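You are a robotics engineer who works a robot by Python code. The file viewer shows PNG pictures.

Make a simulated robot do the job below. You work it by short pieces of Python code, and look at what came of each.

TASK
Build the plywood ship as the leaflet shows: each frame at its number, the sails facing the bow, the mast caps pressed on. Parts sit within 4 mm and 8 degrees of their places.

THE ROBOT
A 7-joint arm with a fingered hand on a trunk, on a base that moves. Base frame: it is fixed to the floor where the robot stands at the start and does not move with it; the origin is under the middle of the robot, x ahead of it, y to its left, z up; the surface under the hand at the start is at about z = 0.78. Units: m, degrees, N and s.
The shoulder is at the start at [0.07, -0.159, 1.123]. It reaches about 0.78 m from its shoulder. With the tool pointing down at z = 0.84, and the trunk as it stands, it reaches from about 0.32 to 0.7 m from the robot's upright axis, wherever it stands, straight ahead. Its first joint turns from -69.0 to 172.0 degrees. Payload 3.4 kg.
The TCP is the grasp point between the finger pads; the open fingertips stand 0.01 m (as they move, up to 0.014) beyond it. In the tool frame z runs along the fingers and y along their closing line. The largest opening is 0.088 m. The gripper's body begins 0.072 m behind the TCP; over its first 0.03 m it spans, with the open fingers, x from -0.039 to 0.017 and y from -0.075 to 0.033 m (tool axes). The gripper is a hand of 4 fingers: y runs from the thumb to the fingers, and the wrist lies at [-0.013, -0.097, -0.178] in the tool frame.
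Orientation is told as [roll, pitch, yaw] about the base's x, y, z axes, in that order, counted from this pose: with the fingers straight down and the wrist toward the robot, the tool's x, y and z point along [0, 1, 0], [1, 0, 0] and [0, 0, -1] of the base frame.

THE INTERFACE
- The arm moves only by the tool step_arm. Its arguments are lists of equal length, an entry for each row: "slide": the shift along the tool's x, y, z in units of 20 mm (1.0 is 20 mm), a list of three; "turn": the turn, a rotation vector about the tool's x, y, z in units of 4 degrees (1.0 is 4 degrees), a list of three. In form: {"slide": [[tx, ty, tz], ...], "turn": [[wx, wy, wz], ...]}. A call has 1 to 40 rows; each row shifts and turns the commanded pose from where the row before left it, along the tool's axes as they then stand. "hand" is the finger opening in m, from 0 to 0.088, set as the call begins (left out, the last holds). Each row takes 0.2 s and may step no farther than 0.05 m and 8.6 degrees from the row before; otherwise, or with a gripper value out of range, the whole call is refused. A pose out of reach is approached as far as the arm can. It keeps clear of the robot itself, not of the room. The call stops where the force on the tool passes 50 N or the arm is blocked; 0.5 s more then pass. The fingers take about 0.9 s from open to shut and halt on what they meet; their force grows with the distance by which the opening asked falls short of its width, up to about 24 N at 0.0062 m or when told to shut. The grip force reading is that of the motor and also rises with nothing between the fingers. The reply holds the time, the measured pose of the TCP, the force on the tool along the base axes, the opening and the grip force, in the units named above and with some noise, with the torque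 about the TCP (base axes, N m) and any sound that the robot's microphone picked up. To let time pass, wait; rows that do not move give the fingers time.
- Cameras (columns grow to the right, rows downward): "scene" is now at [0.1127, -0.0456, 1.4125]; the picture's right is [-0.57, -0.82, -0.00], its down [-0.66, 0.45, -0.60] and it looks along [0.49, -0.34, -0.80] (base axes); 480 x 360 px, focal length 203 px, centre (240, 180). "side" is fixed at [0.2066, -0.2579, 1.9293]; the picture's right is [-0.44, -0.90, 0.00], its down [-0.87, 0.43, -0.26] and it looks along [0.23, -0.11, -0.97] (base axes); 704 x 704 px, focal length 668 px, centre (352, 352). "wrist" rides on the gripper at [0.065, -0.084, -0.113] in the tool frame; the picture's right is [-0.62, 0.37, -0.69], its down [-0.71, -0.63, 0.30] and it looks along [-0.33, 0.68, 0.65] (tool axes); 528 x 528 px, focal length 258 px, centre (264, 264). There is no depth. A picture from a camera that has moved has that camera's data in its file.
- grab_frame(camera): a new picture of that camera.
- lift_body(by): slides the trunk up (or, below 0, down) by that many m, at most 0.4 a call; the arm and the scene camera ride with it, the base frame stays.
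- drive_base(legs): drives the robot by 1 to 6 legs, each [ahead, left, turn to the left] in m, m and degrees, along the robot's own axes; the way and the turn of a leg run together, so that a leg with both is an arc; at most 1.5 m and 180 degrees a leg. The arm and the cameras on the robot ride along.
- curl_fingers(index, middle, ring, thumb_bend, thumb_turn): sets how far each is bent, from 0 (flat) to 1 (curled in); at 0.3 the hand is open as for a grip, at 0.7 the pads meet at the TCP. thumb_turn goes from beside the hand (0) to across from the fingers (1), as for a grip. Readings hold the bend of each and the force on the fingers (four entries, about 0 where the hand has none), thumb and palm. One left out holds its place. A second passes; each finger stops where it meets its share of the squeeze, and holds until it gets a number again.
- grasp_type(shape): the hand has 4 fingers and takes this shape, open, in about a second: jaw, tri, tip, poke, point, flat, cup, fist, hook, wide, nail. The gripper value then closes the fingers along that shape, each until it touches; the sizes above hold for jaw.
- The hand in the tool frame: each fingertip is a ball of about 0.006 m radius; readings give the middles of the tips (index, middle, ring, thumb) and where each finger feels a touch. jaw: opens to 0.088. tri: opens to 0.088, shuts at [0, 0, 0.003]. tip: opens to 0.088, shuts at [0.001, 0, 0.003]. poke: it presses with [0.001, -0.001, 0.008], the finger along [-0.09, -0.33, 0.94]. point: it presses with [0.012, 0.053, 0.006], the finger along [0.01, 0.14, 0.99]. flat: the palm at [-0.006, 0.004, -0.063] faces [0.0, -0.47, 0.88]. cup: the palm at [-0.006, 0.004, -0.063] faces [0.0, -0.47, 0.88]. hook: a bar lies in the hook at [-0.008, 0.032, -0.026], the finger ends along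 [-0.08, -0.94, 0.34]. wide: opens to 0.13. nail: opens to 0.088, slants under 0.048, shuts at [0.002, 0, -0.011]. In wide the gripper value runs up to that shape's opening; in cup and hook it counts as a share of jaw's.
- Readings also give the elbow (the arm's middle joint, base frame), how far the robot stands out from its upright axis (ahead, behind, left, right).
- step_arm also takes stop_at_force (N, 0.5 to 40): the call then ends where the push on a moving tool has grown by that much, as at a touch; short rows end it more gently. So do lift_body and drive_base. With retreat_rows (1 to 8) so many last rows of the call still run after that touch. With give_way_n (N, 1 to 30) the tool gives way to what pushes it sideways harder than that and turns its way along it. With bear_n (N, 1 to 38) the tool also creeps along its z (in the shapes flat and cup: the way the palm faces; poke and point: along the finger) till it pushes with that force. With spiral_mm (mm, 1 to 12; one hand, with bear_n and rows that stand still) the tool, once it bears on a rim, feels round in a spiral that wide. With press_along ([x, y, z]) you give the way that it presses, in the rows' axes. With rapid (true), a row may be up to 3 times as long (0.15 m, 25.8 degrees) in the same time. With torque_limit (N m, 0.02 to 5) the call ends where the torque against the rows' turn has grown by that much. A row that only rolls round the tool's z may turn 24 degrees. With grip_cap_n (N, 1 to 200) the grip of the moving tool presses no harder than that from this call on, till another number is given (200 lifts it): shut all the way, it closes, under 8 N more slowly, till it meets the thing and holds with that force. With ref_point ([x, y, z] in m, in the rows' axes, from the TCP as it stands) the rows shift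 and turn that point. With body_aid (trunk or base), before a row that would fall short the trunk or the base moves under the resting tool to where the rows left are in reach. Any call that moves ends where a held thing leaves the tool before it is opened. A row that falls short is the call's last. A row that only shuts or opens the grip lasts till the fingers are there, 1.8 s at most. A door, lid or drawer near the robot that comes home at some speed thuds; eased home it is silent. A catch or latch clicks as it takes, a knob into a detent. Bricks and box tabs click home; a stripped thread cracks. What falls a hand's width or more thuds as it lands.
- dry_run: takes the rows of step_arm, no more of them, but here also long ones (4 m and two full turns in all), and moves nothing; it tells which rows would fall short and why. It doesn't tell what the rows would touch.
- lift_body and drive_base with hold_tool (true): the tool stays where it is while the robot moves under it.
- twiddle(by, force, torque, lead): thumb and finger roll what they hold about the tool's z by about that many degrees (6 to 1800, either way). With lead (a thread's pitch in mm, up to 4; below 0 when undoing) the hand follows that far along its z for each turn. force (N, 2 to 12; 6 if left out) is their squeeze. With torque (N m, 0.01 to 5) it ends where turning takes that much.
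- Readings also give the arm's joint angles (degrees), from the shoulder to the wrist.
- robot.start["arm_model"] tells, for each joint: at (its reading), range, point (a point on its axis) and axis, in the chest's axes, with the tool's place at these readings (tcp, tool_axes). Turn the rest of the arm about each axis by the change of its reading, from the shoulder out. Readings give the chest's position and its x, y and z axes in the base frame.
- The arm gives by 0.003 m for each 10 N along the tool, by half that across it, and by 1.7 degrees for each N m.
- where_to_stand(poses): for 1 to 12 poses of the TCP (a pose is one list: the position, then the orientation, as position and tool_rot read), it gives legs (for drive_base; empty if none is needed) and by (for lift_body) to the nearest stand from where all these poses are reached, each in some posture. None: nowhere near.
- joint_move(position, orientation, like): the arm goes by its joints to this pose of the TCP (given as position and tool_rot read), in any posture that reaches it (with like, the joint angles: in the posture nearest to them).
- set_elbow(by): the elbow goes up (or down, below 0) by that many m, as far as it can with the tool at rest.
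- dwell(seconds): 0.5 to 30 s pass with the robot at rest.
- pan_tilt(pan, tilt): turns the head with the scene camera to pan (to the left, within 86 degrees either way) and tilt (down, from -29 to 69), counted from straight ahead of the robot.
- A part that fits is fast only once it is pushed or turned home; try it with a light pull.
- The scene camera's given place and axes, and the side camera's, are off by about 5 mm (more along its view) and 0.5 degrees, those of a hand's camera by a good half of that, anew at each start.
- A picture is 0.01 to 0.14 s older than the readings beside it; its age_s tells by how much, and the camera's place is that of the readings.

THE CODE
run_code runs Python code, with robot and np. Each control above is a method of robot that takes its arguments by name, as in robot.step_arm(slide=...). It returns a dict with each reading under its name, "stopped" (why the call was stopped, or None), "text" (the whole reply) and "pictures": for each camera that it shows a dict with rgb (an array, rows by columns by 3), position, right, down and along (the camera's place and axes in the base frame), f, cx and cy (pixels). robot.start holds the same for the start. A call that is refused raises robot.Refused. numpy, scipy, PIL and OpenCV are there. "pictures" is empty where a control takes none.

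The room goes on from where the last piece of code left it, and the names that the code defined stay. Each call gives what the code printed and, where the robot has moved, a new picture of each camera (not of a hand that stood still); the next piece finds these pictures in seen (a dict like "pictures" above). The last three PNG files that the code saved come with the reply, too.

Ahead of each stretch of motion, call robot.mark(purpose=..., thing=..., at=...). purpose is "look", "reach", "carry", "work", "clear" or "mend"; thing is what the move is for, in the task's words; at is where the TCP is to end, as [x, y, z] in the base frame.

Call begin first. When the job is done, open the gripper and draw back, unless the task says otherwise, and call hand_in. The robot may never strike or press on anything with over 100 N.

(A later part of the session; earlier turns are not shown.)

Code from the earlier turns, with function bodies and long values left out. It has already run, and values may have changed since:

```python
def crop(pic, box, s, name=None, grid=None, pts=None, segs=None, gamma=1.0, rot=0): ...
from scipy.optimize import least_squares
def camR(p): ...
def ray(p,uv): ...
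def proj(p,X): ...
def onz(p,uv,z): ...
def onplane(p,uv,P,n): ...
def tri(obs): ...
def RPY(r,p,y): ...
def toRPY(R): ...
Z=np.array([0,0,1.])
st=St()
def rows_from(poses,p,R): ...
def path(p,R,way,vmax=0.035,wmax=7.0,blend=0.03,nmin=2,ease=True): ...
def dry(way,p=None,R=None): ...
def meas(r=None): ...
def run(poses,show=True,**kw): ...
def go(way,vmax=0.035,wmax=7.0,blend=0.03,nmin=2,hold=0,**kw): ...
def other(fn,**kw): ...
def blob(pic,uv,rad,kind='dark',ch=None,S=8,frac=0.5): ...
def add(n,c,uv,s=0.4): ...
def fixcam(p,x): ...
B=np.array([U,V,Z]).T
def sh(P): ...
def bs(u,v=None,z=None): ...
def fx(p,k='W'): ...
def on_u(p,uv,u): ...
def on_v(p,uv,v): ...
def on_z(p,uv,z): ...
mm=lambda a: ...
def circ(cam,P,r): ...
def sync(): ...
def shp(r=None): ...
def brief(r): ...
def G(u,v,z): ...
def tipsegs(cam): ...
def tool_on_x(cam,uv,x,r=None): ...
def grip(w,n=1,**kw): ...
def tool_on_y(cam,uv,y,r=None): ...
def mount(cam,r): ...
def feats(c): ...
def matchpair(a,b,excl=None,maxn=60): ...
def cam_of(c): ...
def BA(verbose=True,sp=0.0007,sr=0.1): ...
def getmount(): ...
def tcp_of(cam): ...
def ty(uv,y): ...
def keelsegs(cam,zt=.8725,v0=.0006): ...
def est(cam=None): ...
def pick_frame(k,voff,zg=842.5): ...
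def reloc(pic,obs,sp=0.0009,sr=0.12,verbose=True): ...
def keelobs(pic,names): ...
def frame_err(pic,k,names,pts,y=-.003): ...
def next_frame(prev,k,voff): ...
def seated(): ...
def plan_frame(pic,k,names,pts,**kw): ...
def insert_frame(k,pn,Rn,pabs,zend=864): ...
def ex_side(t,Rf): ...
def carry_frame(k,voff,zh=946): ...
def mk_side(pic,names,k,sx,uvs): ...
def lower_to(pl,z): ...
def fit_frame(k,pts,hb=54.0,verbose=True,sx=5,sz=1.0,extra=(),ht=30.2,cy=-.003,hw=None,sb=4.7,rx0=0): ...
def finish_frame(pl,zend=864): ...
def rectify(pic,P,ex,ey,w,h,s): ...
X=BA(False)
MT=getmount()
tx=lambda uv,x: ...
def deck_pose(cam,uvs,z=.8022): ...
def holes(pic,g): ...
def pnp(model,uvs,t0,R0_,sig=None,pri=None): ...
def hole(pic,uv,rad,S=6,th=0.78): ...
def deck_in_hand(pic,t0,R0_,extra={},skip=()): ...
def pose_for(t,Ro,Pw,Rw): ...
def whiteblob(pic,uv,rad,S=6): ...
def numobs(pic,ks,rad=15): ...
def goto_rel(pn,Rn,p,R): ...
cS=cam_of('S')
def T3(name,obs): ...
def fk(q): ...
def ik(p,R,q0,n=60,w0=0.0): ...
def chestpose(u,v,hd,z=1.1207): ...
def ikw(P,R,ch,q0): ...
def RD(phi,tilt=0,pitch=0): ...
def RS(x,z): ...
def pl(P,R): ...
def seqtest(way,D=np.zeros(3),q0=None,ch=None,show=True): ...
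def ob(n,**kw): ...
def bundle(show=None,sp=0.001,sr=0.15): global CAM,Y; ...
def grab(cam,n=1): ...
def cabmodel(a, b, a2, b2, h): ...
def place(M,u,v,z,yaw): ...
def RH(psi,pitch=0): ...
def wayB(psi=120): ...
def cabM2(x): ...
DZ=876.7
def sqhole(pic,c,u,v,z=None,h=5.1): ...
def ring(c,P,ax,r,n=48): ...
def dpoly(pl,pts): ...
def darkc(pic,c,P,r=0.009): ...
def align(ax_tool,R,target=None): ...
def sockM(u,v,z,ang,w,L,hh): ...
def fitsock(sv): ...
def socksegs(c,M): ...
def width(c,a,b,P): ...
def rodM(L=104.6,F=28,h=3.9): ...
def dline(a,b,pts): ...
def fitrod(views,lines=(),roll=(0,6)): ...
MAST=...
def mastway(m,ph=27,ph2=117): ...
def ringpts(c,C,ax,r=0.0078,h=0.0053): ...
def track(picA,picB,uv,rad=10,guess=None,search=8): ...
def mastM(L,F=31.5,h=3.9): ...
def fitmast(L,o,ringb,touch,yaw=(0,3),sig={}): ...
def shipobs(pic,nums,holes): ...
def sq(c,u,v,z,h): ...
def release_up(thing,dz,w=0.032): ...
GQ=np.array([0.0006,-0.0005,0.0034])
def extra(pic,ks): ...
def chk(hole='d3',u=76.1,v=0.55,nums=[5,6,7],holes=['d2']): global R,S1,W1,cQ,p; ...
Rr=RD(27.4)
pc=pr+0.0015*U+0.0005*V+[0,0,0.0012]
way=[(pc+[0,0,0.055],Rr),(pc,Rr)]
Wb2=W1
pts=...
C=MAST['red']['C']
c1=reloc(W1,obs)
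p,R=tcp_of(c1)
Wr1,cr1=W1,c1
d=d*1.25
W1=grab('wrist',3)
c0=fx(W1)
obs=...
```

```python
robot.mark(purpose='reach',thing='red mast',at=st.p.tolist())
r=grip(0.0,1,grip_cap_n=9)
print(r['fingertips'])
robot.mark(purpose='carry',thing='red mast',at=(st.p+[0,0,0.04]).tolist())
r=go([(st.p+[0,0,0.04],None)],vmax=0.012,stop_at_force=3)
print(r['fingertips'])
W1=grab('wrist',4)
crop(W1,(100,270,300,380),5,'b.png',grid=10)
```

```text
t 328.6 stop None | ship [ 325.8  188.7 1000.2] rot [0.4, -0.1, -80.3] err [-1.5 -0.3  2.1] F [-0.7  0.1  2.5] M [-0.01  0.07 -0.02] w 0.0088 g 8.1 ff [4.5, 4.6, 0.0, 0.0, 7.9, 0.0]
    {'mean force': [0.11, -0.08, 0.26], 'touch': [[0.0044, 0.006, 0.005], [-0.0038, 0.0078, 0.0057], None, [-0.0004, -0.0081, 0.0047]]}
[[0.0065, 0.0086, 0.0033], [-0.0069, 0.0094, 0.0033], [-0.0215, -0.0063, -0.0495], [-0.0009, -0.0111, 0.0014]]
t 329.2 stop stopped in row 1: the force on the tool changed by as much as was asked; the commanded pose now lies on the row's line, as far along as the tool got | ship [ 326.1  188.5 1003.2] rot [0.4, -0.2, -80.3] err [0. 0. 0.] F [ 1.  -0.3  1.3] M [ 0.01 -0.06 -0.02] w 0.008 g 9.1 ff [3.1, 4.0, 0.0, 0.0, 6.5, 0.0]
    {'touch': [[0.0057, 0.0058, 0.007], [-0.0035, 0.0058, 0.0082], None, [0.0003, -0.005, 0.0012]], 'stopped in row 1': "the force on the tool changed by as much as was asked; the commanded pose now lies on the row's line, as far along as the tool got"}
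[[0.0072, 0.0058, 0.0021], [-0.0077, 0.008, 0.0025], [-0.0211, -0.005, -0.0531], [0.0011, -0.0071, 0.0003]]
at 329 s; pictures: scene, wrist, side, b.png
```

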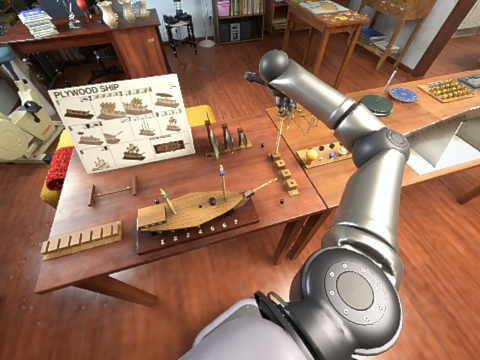

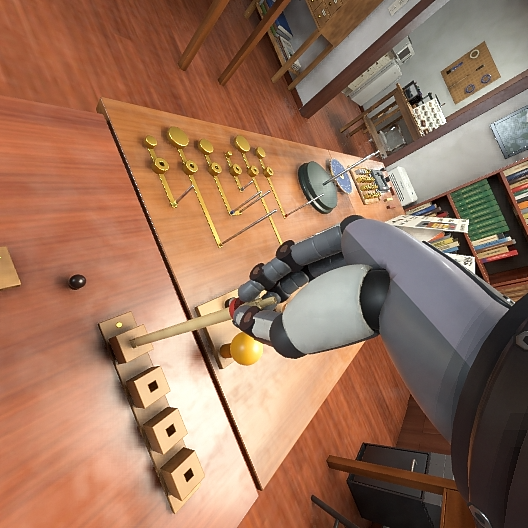

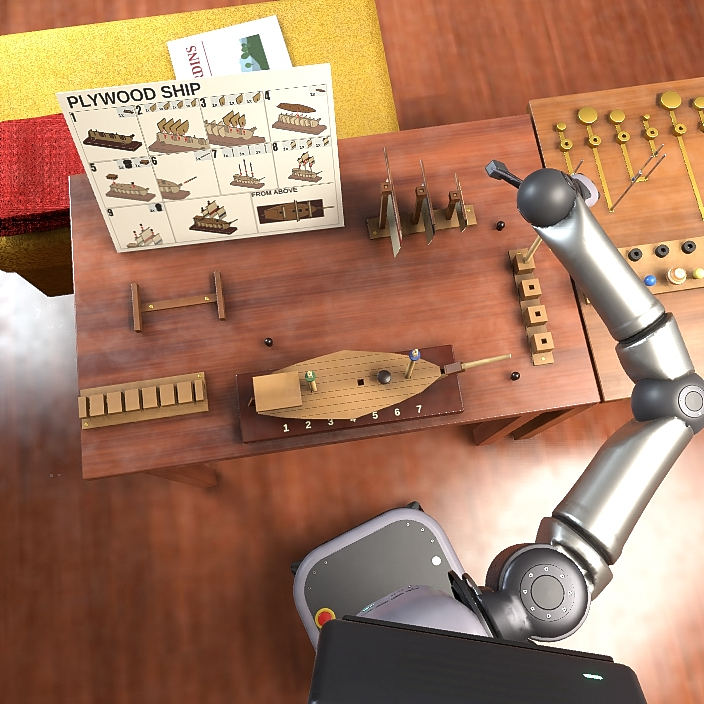

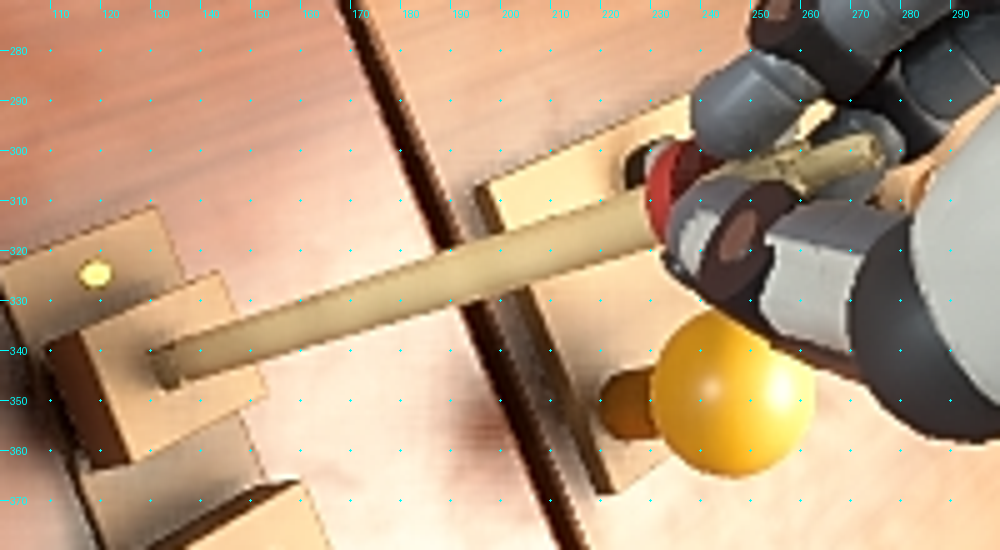

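```python
for r_,p_,R_ in st.log:
    if 276<r_['t']<281 or 297<r_['t']<303 or r_['t']>325:
        print(r_['t'],mm(sh(p_)),mm(sh(np.array(r_['position']))),r_['contact_force'],r_.get('touch'),r_['chest_position'] if 'chest_position' in r_ else r_.get('chest position'))
print({k:(mm(sh(v['C'])) if 'C' in v else v) for k,v in MAST.items()})
print(list(r.keys()))
c0=fx(W1)
crop(W1,(215,275,290,335),13,'b.png',grid=10,pts=[proj(c0,Y['rtop'])],segs=[ring(c0,C+[0,0,dz],Z,0.0078,40) for dz in(-.00265,.00265)])
```

```text
276.4 [328.4  88.4 917.6] [328.   89.5 917.6] [-0.5, -0.1, -0.3] None [-0.0185, -0.2593, 1.1208]
278.3 [328.4  88.4 917.6] [328.1  89.4 917.6] [0.2, 0.6, -1.1] [[0.0042, 0.0061, 0.0029], [-0.0052, 0.0056, 0.0038], None, [-0.0001, -0.0081, 0.0016]] [-0.0186, -0.2593, 1.1208]
280.1 [328.4  88.4 957.6] [328.2  89.1 955.7] [0.2, -0.2, -0.5] [[0.0061, 0.0066, 0.0035], [-0.0046, 0.0059, 0.0036], None, [0.0014, -0.0077, 0.0027]] [-0.0186, -0.2593, 1.1208]
298.0 [328.  140.3 956.9] [326.7 139.  954.1] [0.5, -1.1, 1.0] None [-0.0184, -0.2598, 1.1183]
299.0 [329.5 141.2 961.2] [327.8 139.7 958.5] [0.0, 0.2, -0.1] None [-0.0184, -0.2598, 1.1183]
300.5 [329.5 141.2 961.2] [327.9 139.9 958.3] [0.0, 0.1, -0.1] [[0.0055, 0.0091, 0.0034], [-0.0051, 0.0072, 0.0041], None, [-0.001, -0.0065, 0.0033]] [-0.0183, -0.2598, 1.1182]
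302.2 [ 329.5  141.2 1001.2] [328.8 138.1 998.5] [0.6, 0.4, -0.2] [[0.0055, 0.0063, 0.0028], [-0.0045, 0.0078, 0.0026], None, [0.0, -0.0068, 0.0031]] [-0.0184, -0.2598, 1.1183]
325.6 [328.5 190.3 999.8] [ 328.3  191.  1001.5] [0.3, 0.9, 0.7] None [-0.0189, -0.2583, 1.1192]
327.2 [327.3 188.9 998.1] [326.6 189.2 999.4] [0.5, -0.6, -0.2] None [-0.0189, -0.2583, 1.1192]
328.6 [327.3 188.9 998.1] [ 325.8  188.7 1000.2] [0.3, 0.6, 2.5] [[0.0044, 0.006, 0.005], [-0.0038, 0.0078, 0.0057], None, [-0.0004, -0.0081, 0.0047]] [-0.0191, -0.258, 1.1193]
329.2 [ 326.1  188.5 1003.2] [ 326.1  188.5 1003.2] [-0.6, -0.9, 1.3] [[0.0057, 0.0058, 0.007], [-0.0035, 0.0058, 0.0082], None, [0.0003, -0.005, 0.0012]] [-0.0192, -0.258, 1.1192]
{'green': array([327.7,  90.3, 914.2]), 'blue': array([327.4, 140.6, 954.1]), 'red': array([326.3, 190.1, 995.2])}
['stopped', 'text', 't', 'position', 'tool_rot', 'contact_force', 'moment', 'gripper_width', 'grasp_force', 'shape', 'bend', 'finger forces', 'fingertips', 'touch', 'joint angles', 'elbow', "joints allow a turn about the tool's z of", 'trunk travel left (down, up)', 'robot x, y, heading', 'stands out', 'chest position', 'chest axes', 'head pan, tilt', 'stopped in row 1', 'pictures']
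at 329 s; pictures: b.png
```

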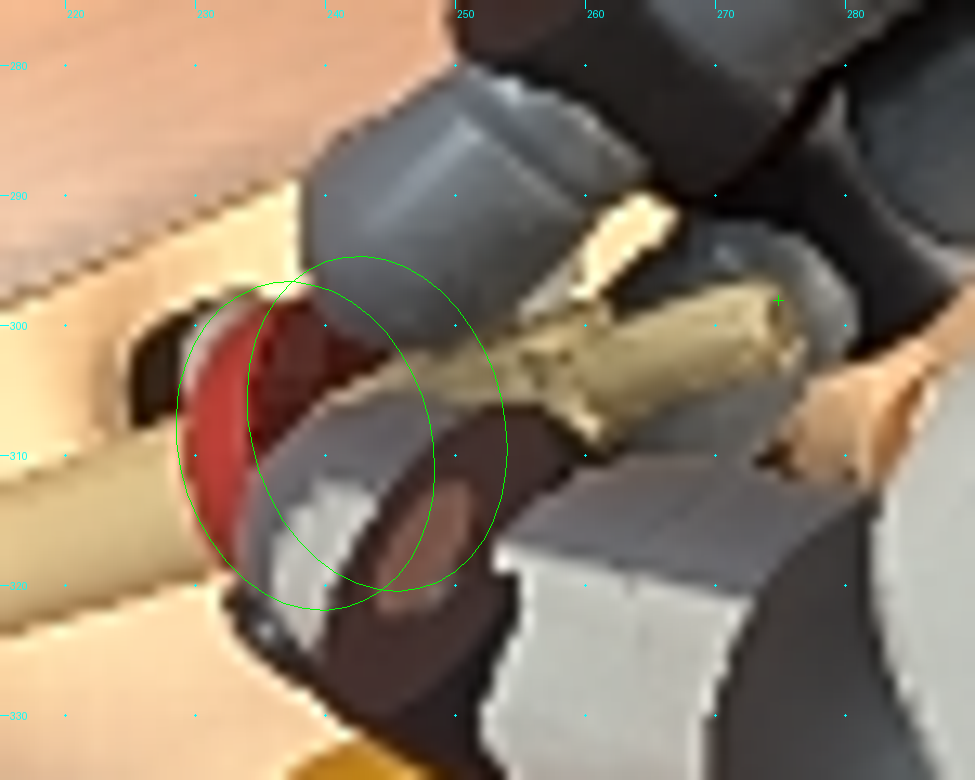

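```python
pc=G(327.8,189.5,995.4)
robot.mark(purpose='mend',thing='red mast',at=pc.tolist())
p0=st.p.copy()
r=run([(p0,st.R)]*2+path(p0,st.R,[(pc,Rr)],nmin=3),hand=0.028)
W1=grab('wrist',4); c0=fx(W1)
crop(W1,(220,275,295,335),13,'b.png',grid=10,pts=[proj(c0,Y['rtop'])],segs=[ring(MT,GQ+[0,0,dz],Z,0.0078,40) for dz in(-.00265,.00265)])
```

```text
t 331.6 stop None | ship [328.  191.5 993. ] rot [-0.3, 0.0, -80.7] err [ 0.2  2.  -2.4] F [-0.9 -0.8 -0.8] M [-0.02  0.    0.  ] w 0.0278 g 0.0 ff [0.0, 0.0, 0.1, 0.0, 0.0, 0.1]
at 332 s; pictures: scene, wrist, side, b.png
```

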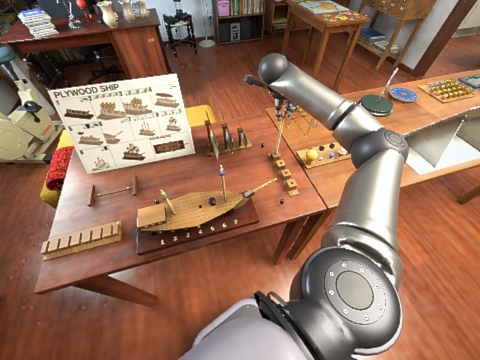

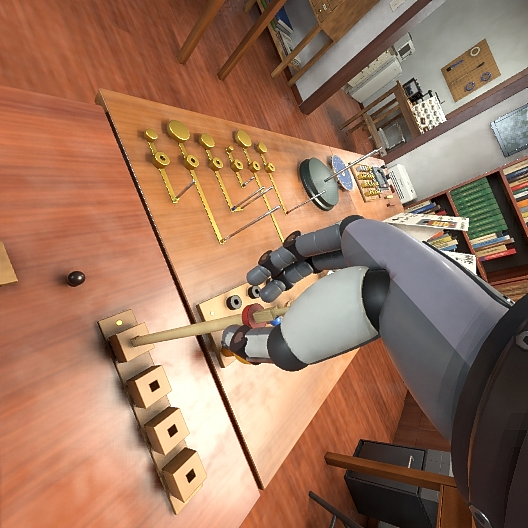

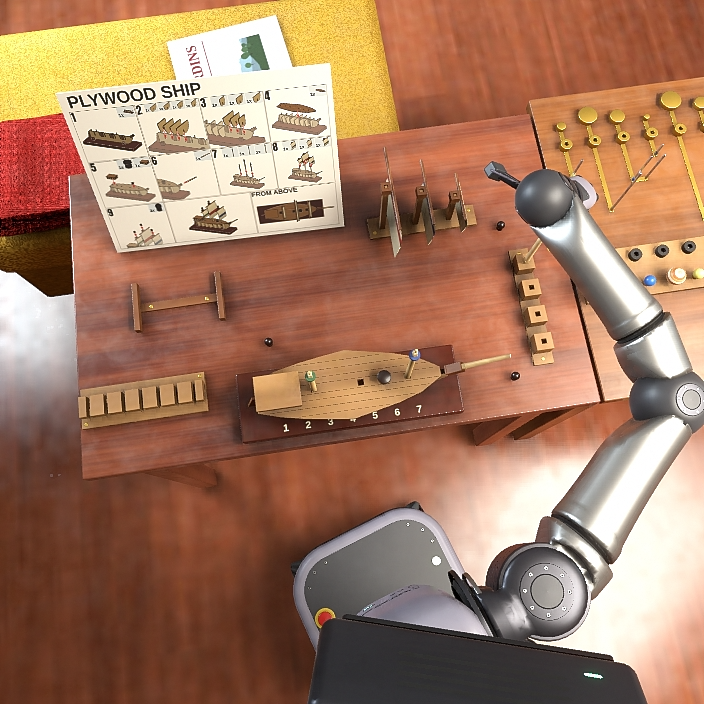

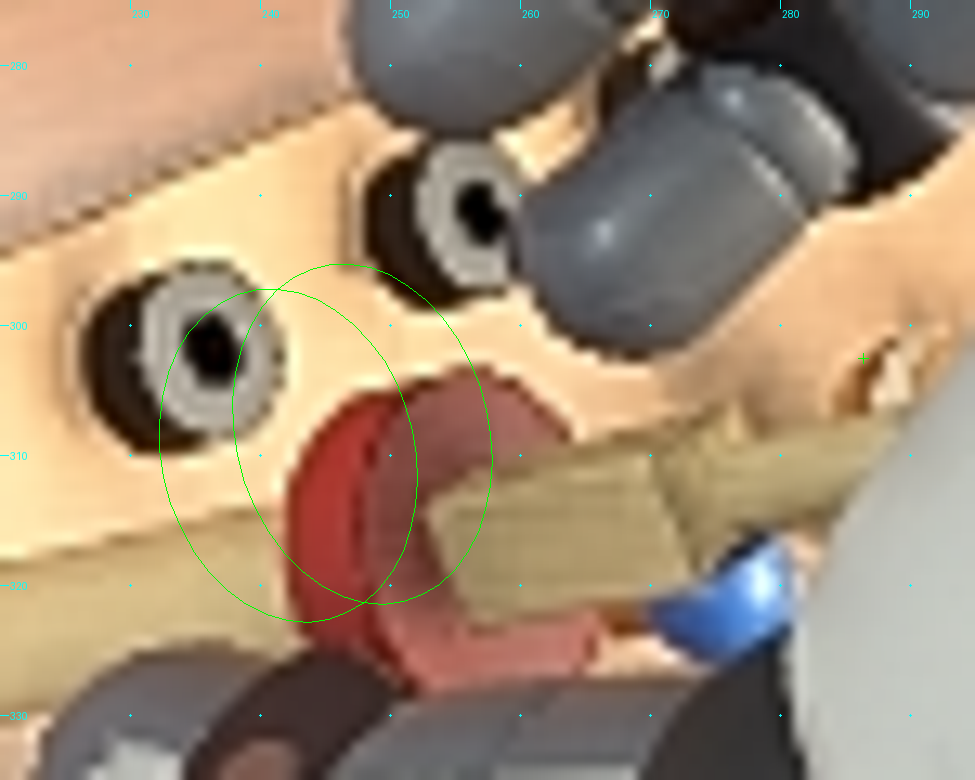

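```python
def dark_obs(W,ks):
    c=fx(W); return [(Y[k],darkc(W,c,Y[k],0.009),.5) for k in ks]
s1,_=track(Wr1,W1,(118,324.7),rad=5,guess=proj(fx(W1),Y['screwH']),search=4)
obs=dark_obs(W1,['hole0'])+[(Y['cap2'],track(Wr1,W1,(76.0,281.7),rad=10,guess=proj(fx(W1),Y['cap2']),search=4)[0],.5),(Y['screwH'],s1,.5)]
c1=reloc(W1,obs); p,R=tcp_of(c1); print(mm(sh(p)))
top=[(248.3,311),(247.8,316),(249,322),(251.5,327),(252,304.8),(256.5,303.2),(260.5,305),(263.8,308.7),(266.2,323.5),(264,327)]
bot=[(242,317),(242.4,311.5),(244.5,307.3),(247.5,305.3),(242.6,322.5)]
def res(x):
    Cc=G(*x[:3]); ax=Cc-G(326.8,190.5,800); ax/=np.linalg.norm(ax)
    return np.r_[dpoly(ring(c1,Cc+ax*.00265,ax,x[3]/1000,120),top)/.4,dpoly(ring(c1,Cc-ax*.00265,ax,x[3]/1000,120),bot)/.4,(x[2]-993.8)/.7,(x[3]-7.7)/.15]
s=least_squares(res,[326,186,994,7.7]); print(s.x.round(2),np.abs(s.fun).max())
Cr=G(*s.x[:3]); print('in tool',mm(R.T@(Cr-p)))
crop(W1,(220,275,295,335),13,'b.png',grid=10,segs=[ring(c1,Cr+[0,0,dz],Z,s.x[3]/1000,40) for dz in(-.00265,.00265)])
```

```text
reloc shift [-0.7 -0.4 -0.6] [-0.05 -0.07 -0.02] res [[-0.1, -0.1], [-0.1, 0.1], [0.0, 0.3]]
[328.  191.6 993.1]
[327.93 185.6  993.77   7.73] 1.1206218761973357
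in tool [-5.3 -2.8 -0.6]
at 332 s; pictures: b.png
```

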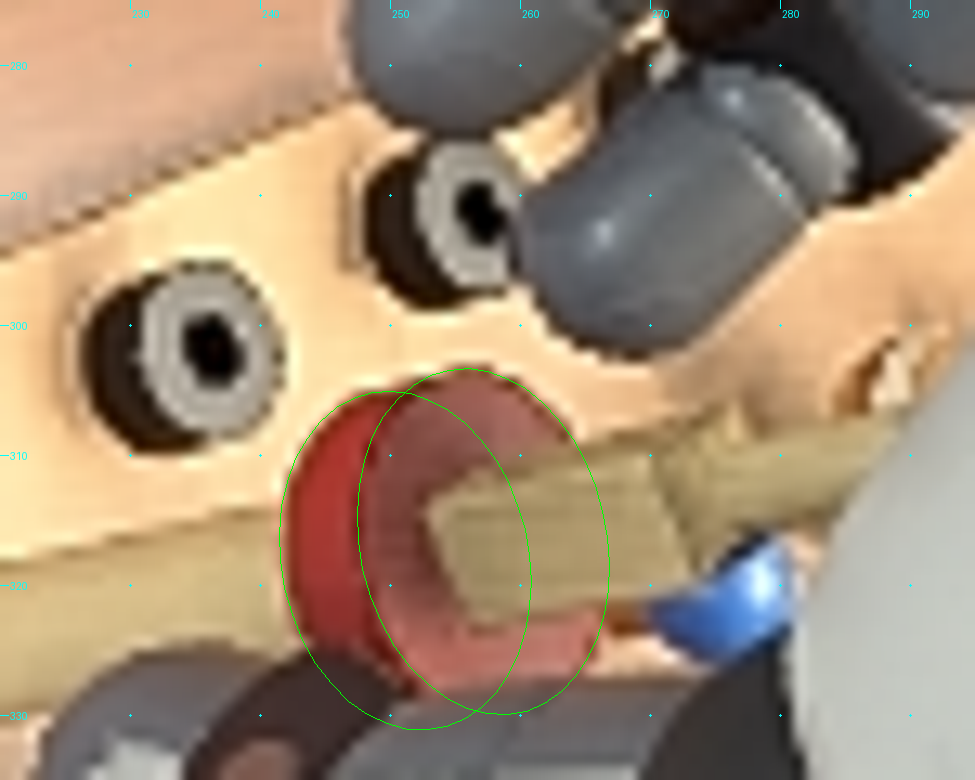

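```python
pn=Cr-R@np.array([-0.0003,-0.0003,0.0029]); d=pn-p; print(mm(B.T@d))
pc=st.p+d+[0,0,0.0004]
robot.mark(purpose='mend',thing='red mast',at=pc.tolist())
r=go([(pc,None)],nmin=3,hold=1)
W1=grab('wrist',4); c0=fx(W1)
g=np.array([0.0,0.0,0.0029])
crop(W1,(220,275,295,335),13,'b.png',grid=10,segs=[ring(MT,g+[0,0,dz],Z,0.00773,40) for dz in(-.00265,.00265)])
```

```text
[ 0.  -5.6  3.6]
t 332.5 stop None | ship [328.8 184.9 995.5] rot [-0.2, 0.0, -80.6] err [ 1.   1.  -3.9] F [0.  0.  0.1] M [ 0.01 -0.02  0.01] w 0.028 g 0.0 ff [0.0, 0.0, 0.0, 0.1, 0.1, 0.0]
at 332 s; pictures: scene, wrist, side, b.png
```

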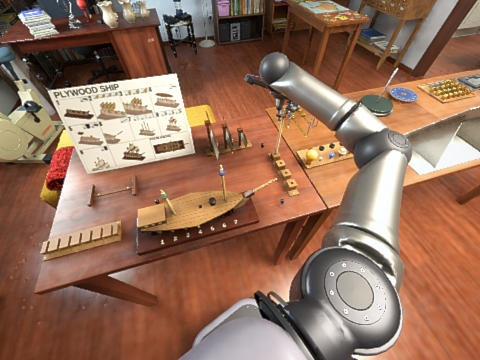

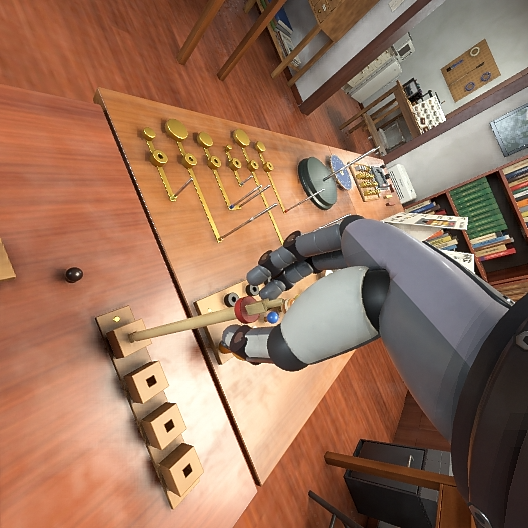

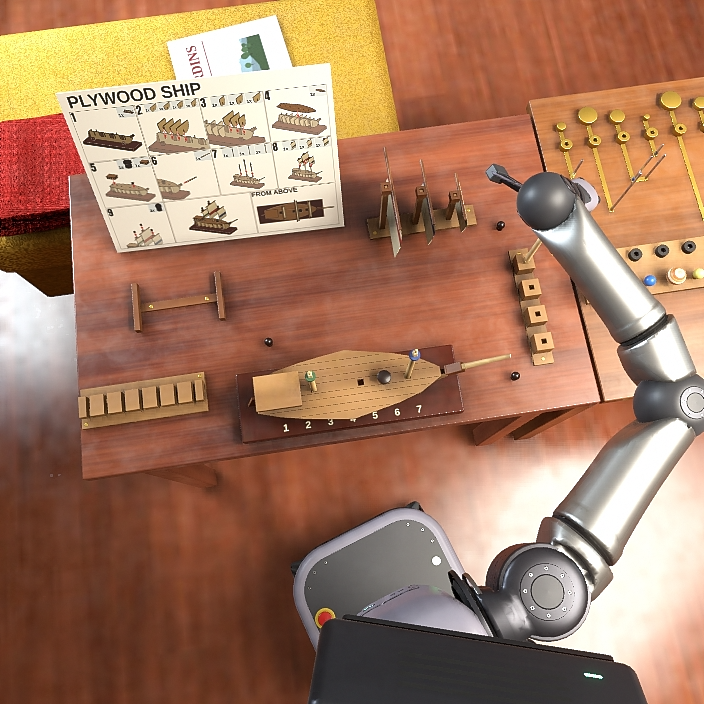

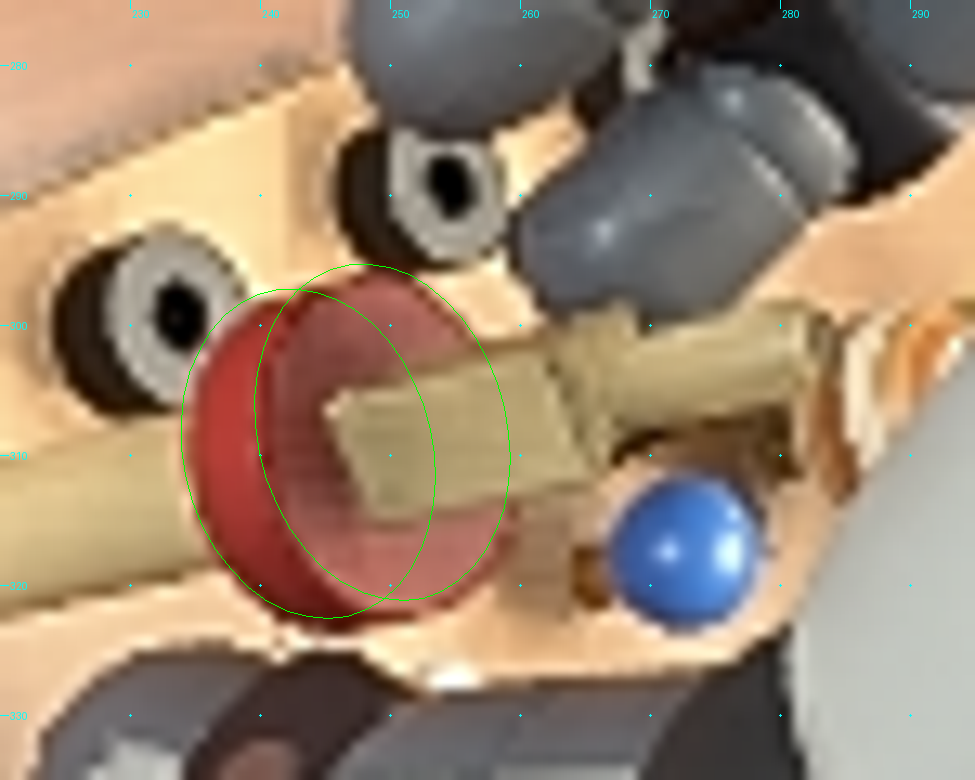

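```python
robot.mark(purpose='reach',thing='red mast',at=st.p.tolist())
r=grip(0.0,1,grip_cap_n=9)
print(r['fingertips'])
W1=grab('wrist',4)
crop(W1,(215,275,290,335),13,'b.png',grid=10,segs=[ring(MT,g+[0,0,dz],Z,0.00773,40) for dz in(-.00265,.00265)])
```

```text
t 333.9 stop None | ship [328.9 184.9 995.5] rot [-0.4, 0.1, -80.7] err [ 1.1  0.9 -3.9] F [ 0.3 -0.1  0.4] M [-0.03  0.02  0.02] w 0.0076 g 6.9 ff [4.9, 1.3, 0.0, 0.1, 5.2, 0.1]
    {'mean force': [0.14, -0.04, 0.33], 'touch': [[0.0074, 0.009, 0.0041], [-0.0041, 0.0035, 0.0019], None, [0.001, -0.0049, 0.0023]]}
[[0.0071, 0.0127, 0.0043], [-0.0071, 0.0037, 0.002], [-0.0212, -0.0062, -0.0491], [0.0, -0.01, 0.002]]
at 334 s; pictures: scene, wrist, side, b.png
```

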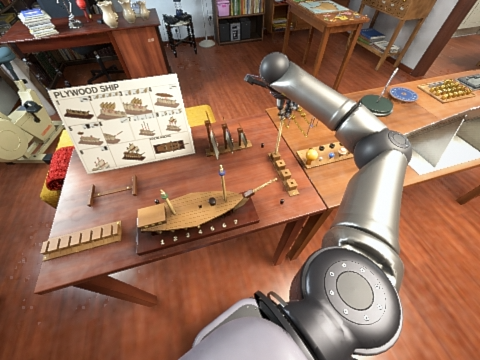

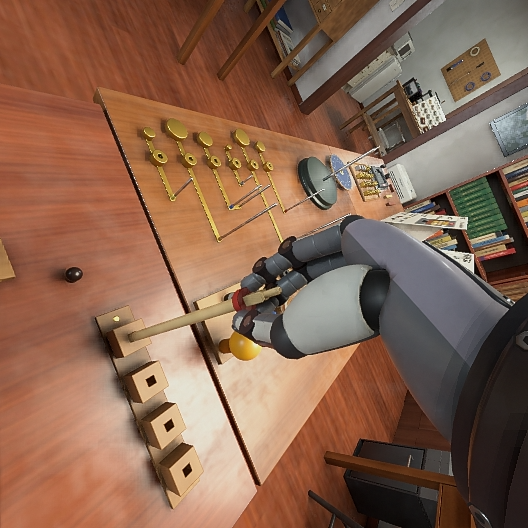

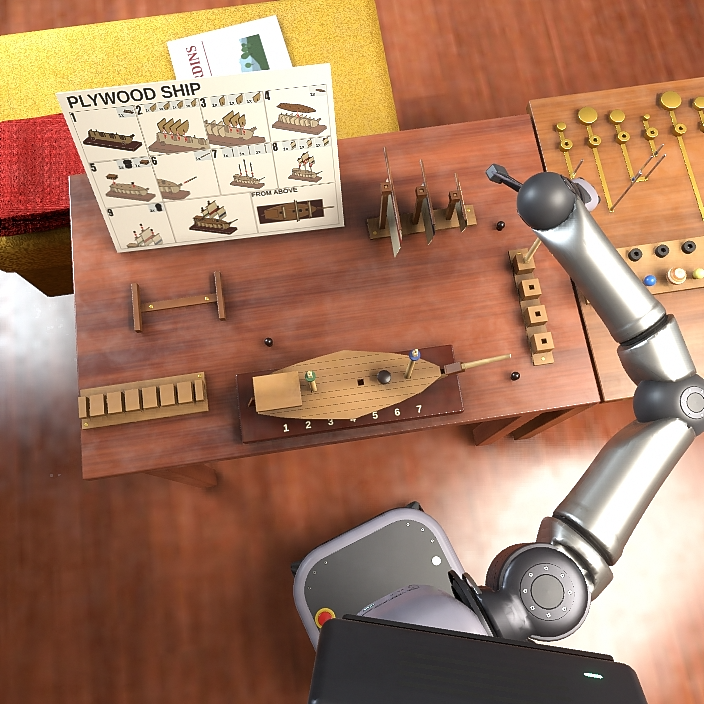

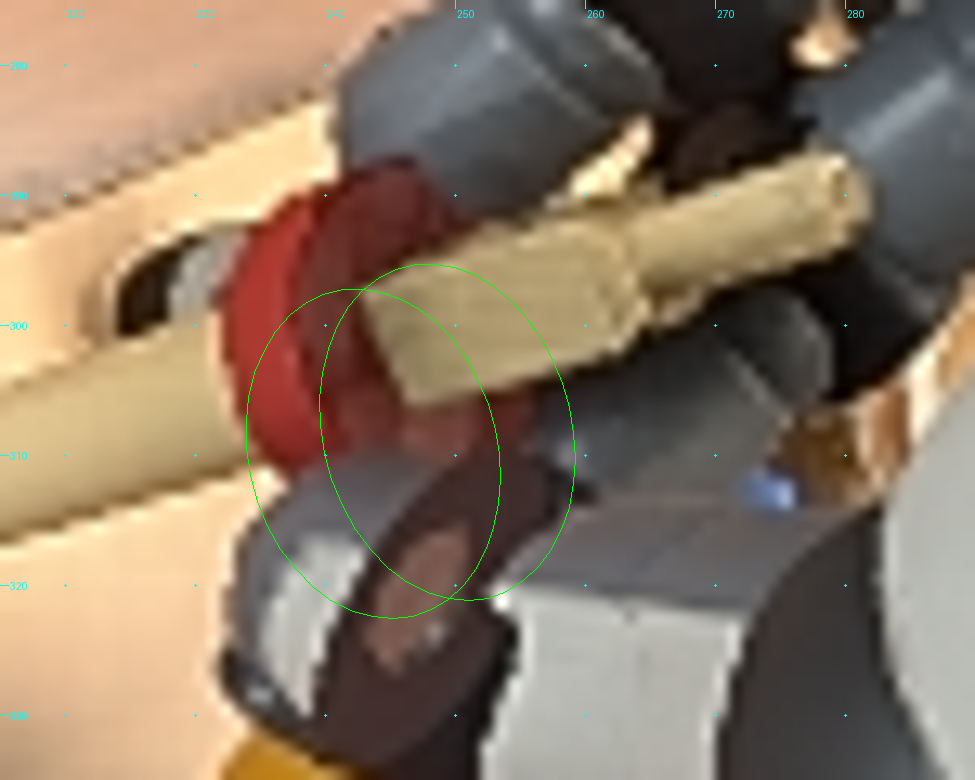

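```python
d=st.R@np.array([0.0045,0.0003,0.0])+[0,0,0.0008]
pc=st.p+d
robot.mark(purpose='mend',thing='red mast',at=pc.tolist())
p0=st.p.copy()
r=run([(p0,st.R)]+path(p0,st.R,[(pc,None)],nmin=3),hand=0.019)
print(r['fingertips'])
W1=grab('wrist',4); c0=fx(W1)
crop(W1,(215,275,290,335),13,'b.png',grid=10,segs=[ring(MT,g+[0,0,dz],Z,0.00773,40) for dz in(-.00265,.00265)])
```

```text
t 335.7 stop None | ship [326.9 189.4 997. ] rot [-0.3, 0.1, -80.7] err [ 0.9  1.3 -3.2] F [-0.1 -0.1 -0.2] M [-0.02 -0.02  0.01] w 0.0189 g 0.1 ff [0.0, 0.1, 0.0, 0.1, 0.0, 0.0]
[[0.0079, 0.0154, 0.0041], [-0.0069, 0.0154, 0.0036], [-0.0207, -0.0057, -0.047], [0.0, -0.0163, 0.002]]
at 336 s; pictures: scene, wrist, side, b.png
```

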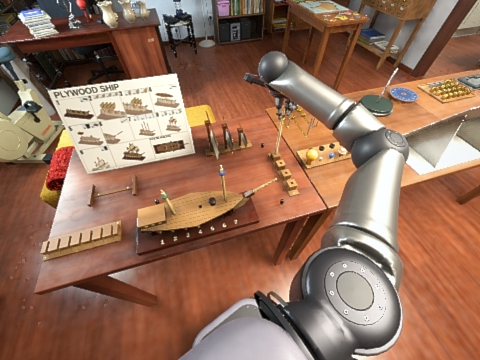

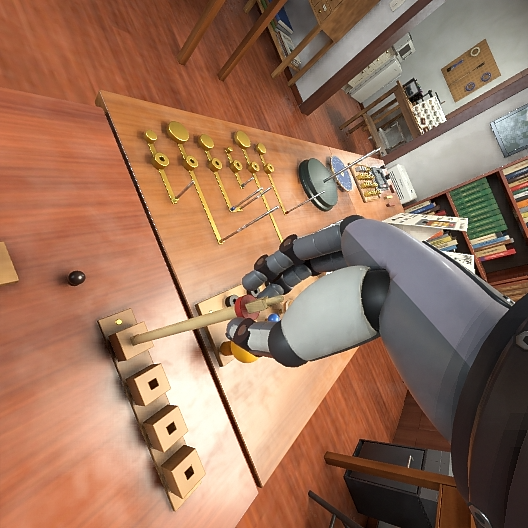

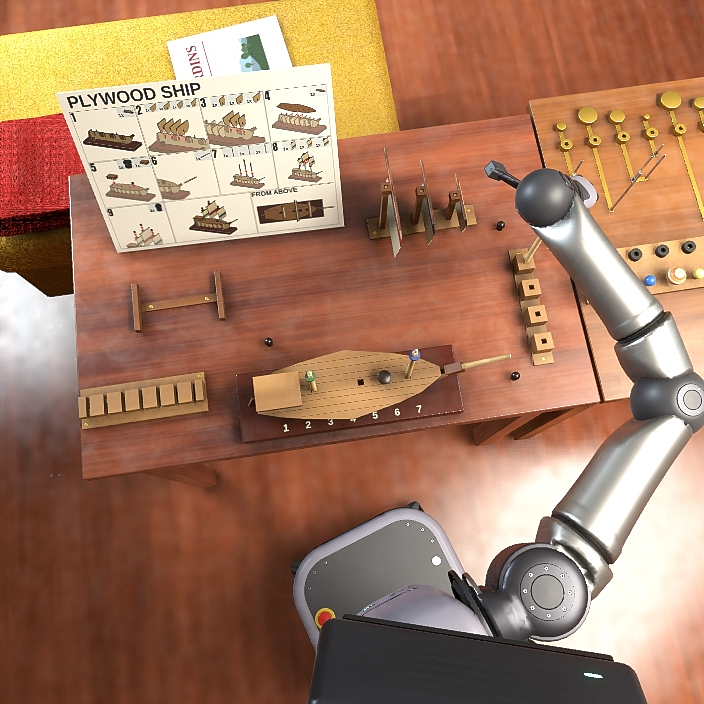

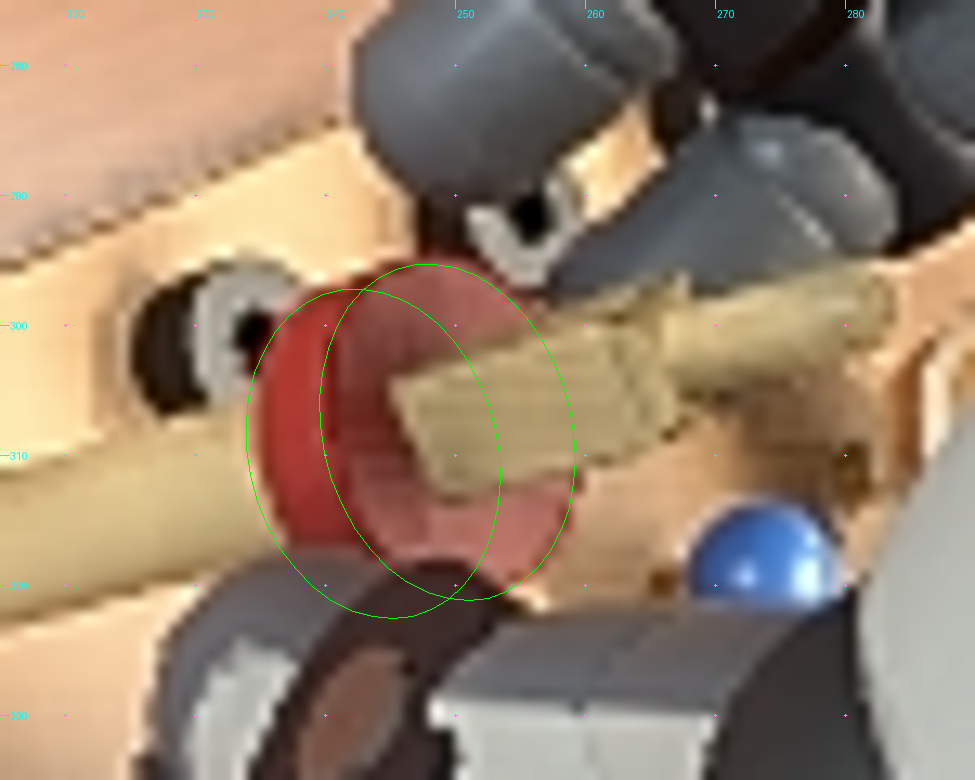

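```python
robot.mark(purpose='reach',thing='red mast',at=st.p.tolist())
r=grip(0.0,1,grip_cap_n=9)
print(r['fingertips'])
W1=grab('wrist',4)
crop(W1,(215,275,290,335),13,'b.png',grid=10,segs=[ring(MT,g+[0,0,dz],Z,0.00773,40) for dz in(-.00265,.00265)])
```

```text
t 336.8 stop None | ship [327.1 189.4 997. ] rot [-0.4, 0.0, -80.8] err [ 1.1  1.3 -3.2] F [-0.2 -0.7 -0.2] M [ 0.03 -0.01 -0.01] w 0.012 g 6.2 ff [2.7, 2.7, 0.1, 0.0, 4.8, 0.1]
    {'mean force': [-0.28, 0.01, 0.32], 'touch': [[0.006, 0.0057, 0.0035], [-0.0049, 0.0076, 0.0032], None, [0.0, -0.0079, 0.0024]]}
[[0.0073, 0.0102, 0.0034], [-0.0071, 0.0101, 0.0027], [-0.0216, -0.0055, -0.0488], [0.0, -0.0124, 0.0015]]
at 337 s; pictures: scene, wrist, side, b.png
```

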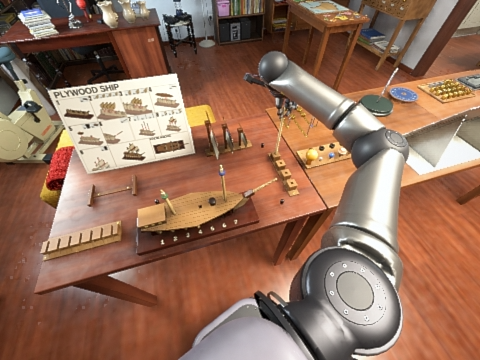

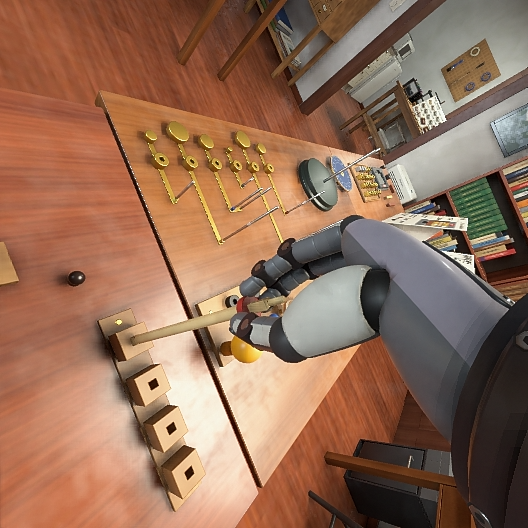

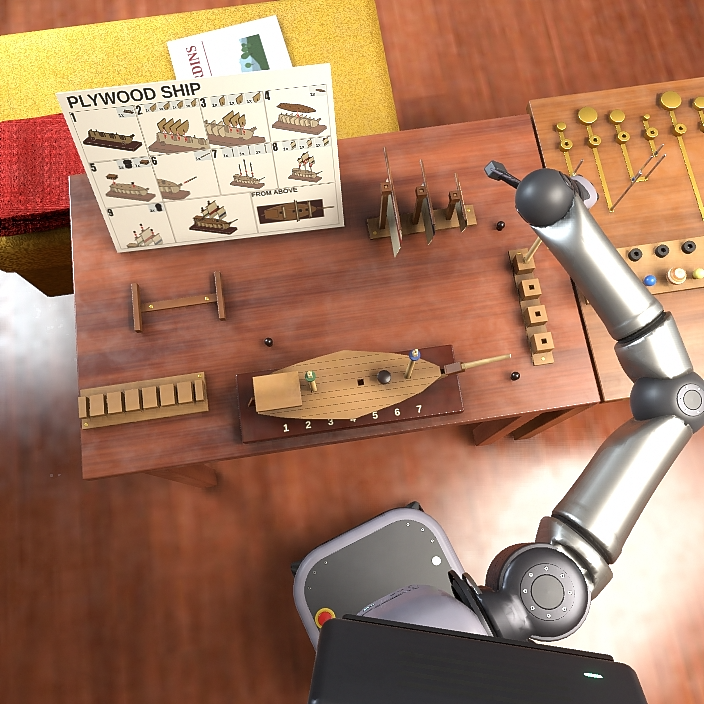

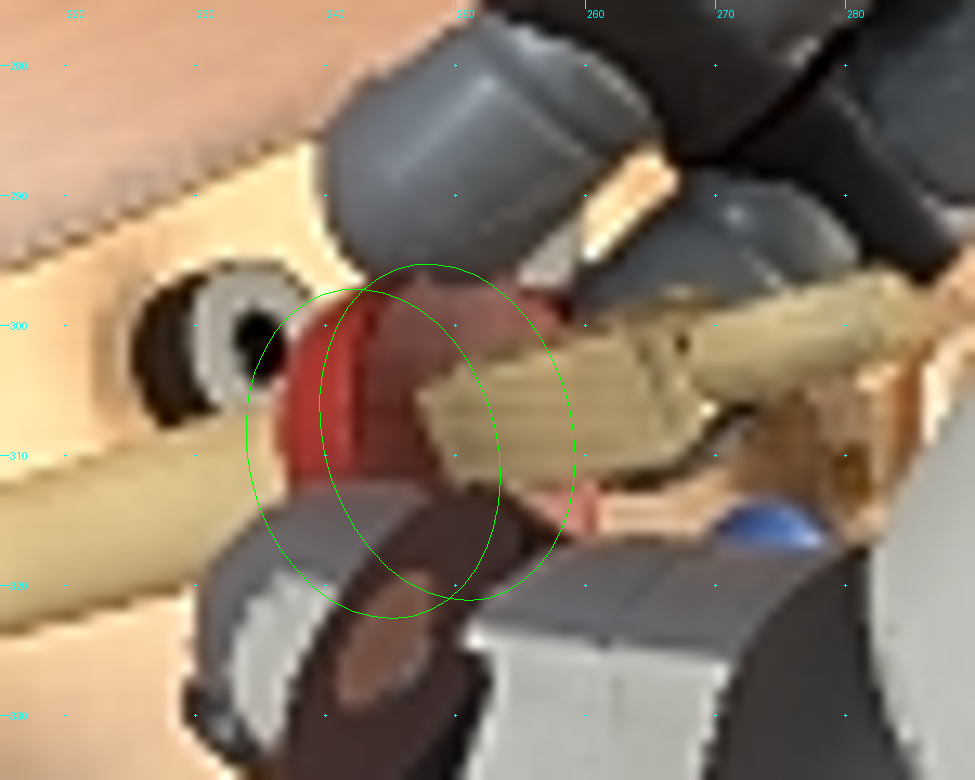

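```python
robot.mark(purpose='carry',thing='red mast',at=(st.p+[0,0,0.04]).tolist())
r=go([(st.p+[0,0,0.04],None)],vmax=0.012)
print(r['fingertips'])
W1=grab('wrist',4)
crop(W1,(100,270,300,380),5,'b.png',grid=10)
Rp=RD(116.8)
way=[(G(250,150,1105),RD(50)),(G(50,55,1118),RD(108)),(G(0.6,0.7,1112),Rp),(G(0.6,0.7,1099),Rp)]
d=dry(way)
```

```text
t 338.4 stop None | ship [ 325.2  190.3 1037.5] rot [-0.2, 0.0, -80.6] err [-0.8  2.2 -2.7] F [ 0.1 -0.4 -0.4] M [ 0.02 -0.02 -0.01] w 0.0105 g 6.1 ff [2.8, 3.2, 0.0, 0.0, 5.2, 0.1]
    {'touch': [[0.0047, 0.0056, 0.0035], [-0.0048, 0.0071, 0.003], None, [-0.0002, -0.0086, 0.0025]]}
[[0.0073, 0.0102, 0.0034], [-0.0071, 0.0101, 0.0027], [-0.0203, -0.0039, -0.0549], [0.0, -0.0124, 0.0015]]
every row is in reach
fingertips at the last pose, as now bent (base frame): [[0.415, -0.363, 1.093], [0.417, -0.377, 1.093], [0.406, -0.393, 1.151], [0.394, -0.373, 1.094]]
at 338 s; pictures: scene, wrist, side, b.png
```

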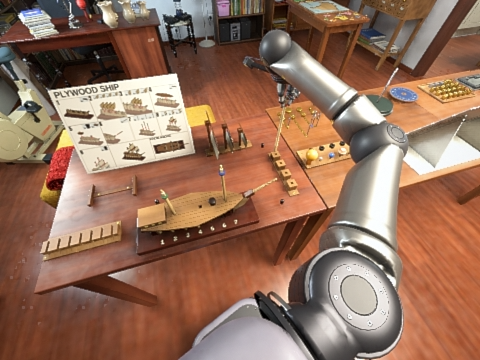

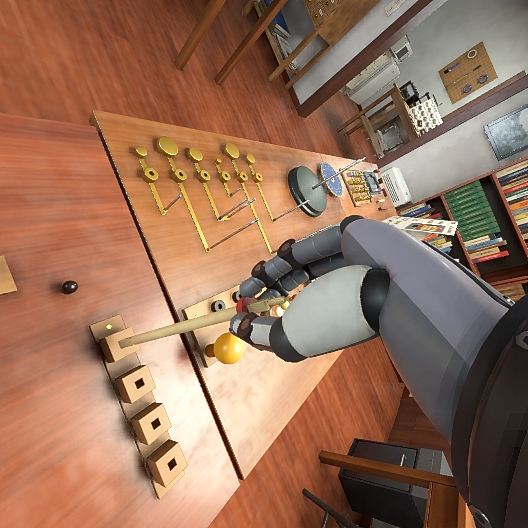

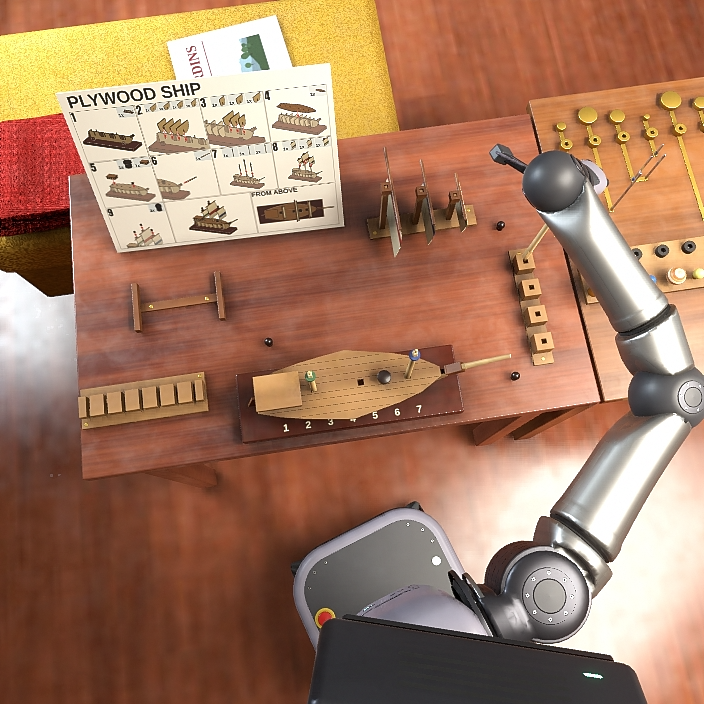

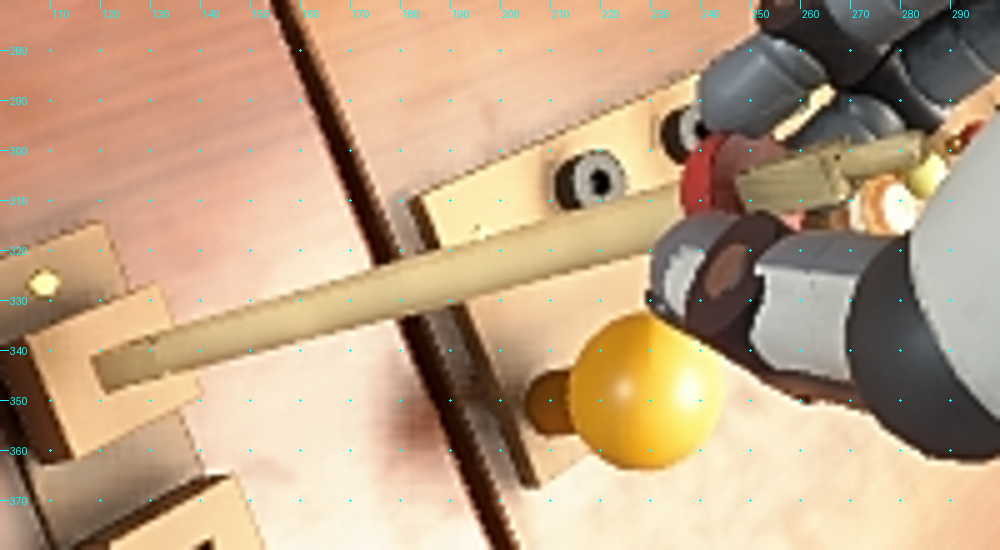

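```python
way=[(G(290,175,1085),RD(36)),(G(50,55,1120),RD(108)),(G(0.6,0.7,1114),Rp),(G(0.6,0.7,1101),Rp)]
robot.mark(purpose='carry',thing='red mast',at=way[-1][0].tolist())
r=go(way,vmax=0.03,blend=[0.04,0.04,0.01],hold=2)
print(r['fingertips'])
W1=grab('wrist',4); S1=grab('side',4)
cQ=reloc(W1,shipobs(W1,[2,5,6,7],[])); p,R=tcp_of(cQ); print(mm(sh(p)))
crop(W1,(108,318,153,358),20,'a.png',grid=5,segs=[sq(cQ,0.1,0.7,DZ,5.1)])
crop(W1,(225,280,295,325),14,'c.png',grid=5)
q=proj(cS,X['d2']).astype(int)
crop(S1,(q[0]-15,q[1]-20,q[0]+15,q[1]+10),25,'b.png',grid=5,segs=[sq(cS,0.1,0.7,DZ,5.1)])
```

```text
t 342.5 stop None | ship [  -0.1    2.6 1099. ] rot [0.0, 0.0, 8.7] err [-0.7  1.9 -2. ] F [ 1.1 -0.1 -1.3] M [ 0.01  0.03 -0.02] w 0.0083 g 6.8 ff [1.7, 3.5, 0.0, 0.0, 5.1, 0.0]
    {'mean force': [-0.27, 0.15, -0.56], 'touch': [[0.0046, 0.0052, 0.0038], [-0.0062, 0.0062, 0.0035], None, [-0.0011, -0.0066, 0.0032]]}
[[0.008, 0.0096, 0.0034], [-0.0081, 0.0104, 0.0035], [-0.0203, -0.0039, -0.0549], [-0.0019, -0.0117, 0.0022]]
reloc shift [-0.1 -0.   0. ] [-0.01  0.    0.04] res [[0.0, -0.0], [0.3, -0.3], [-0.1, 0.2], [-0.2, 0.1]]
[  -0.4    3.1 1098.6]
at 343 s; pictures: scene, wrist, side, a.png, c.png, b.png
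```

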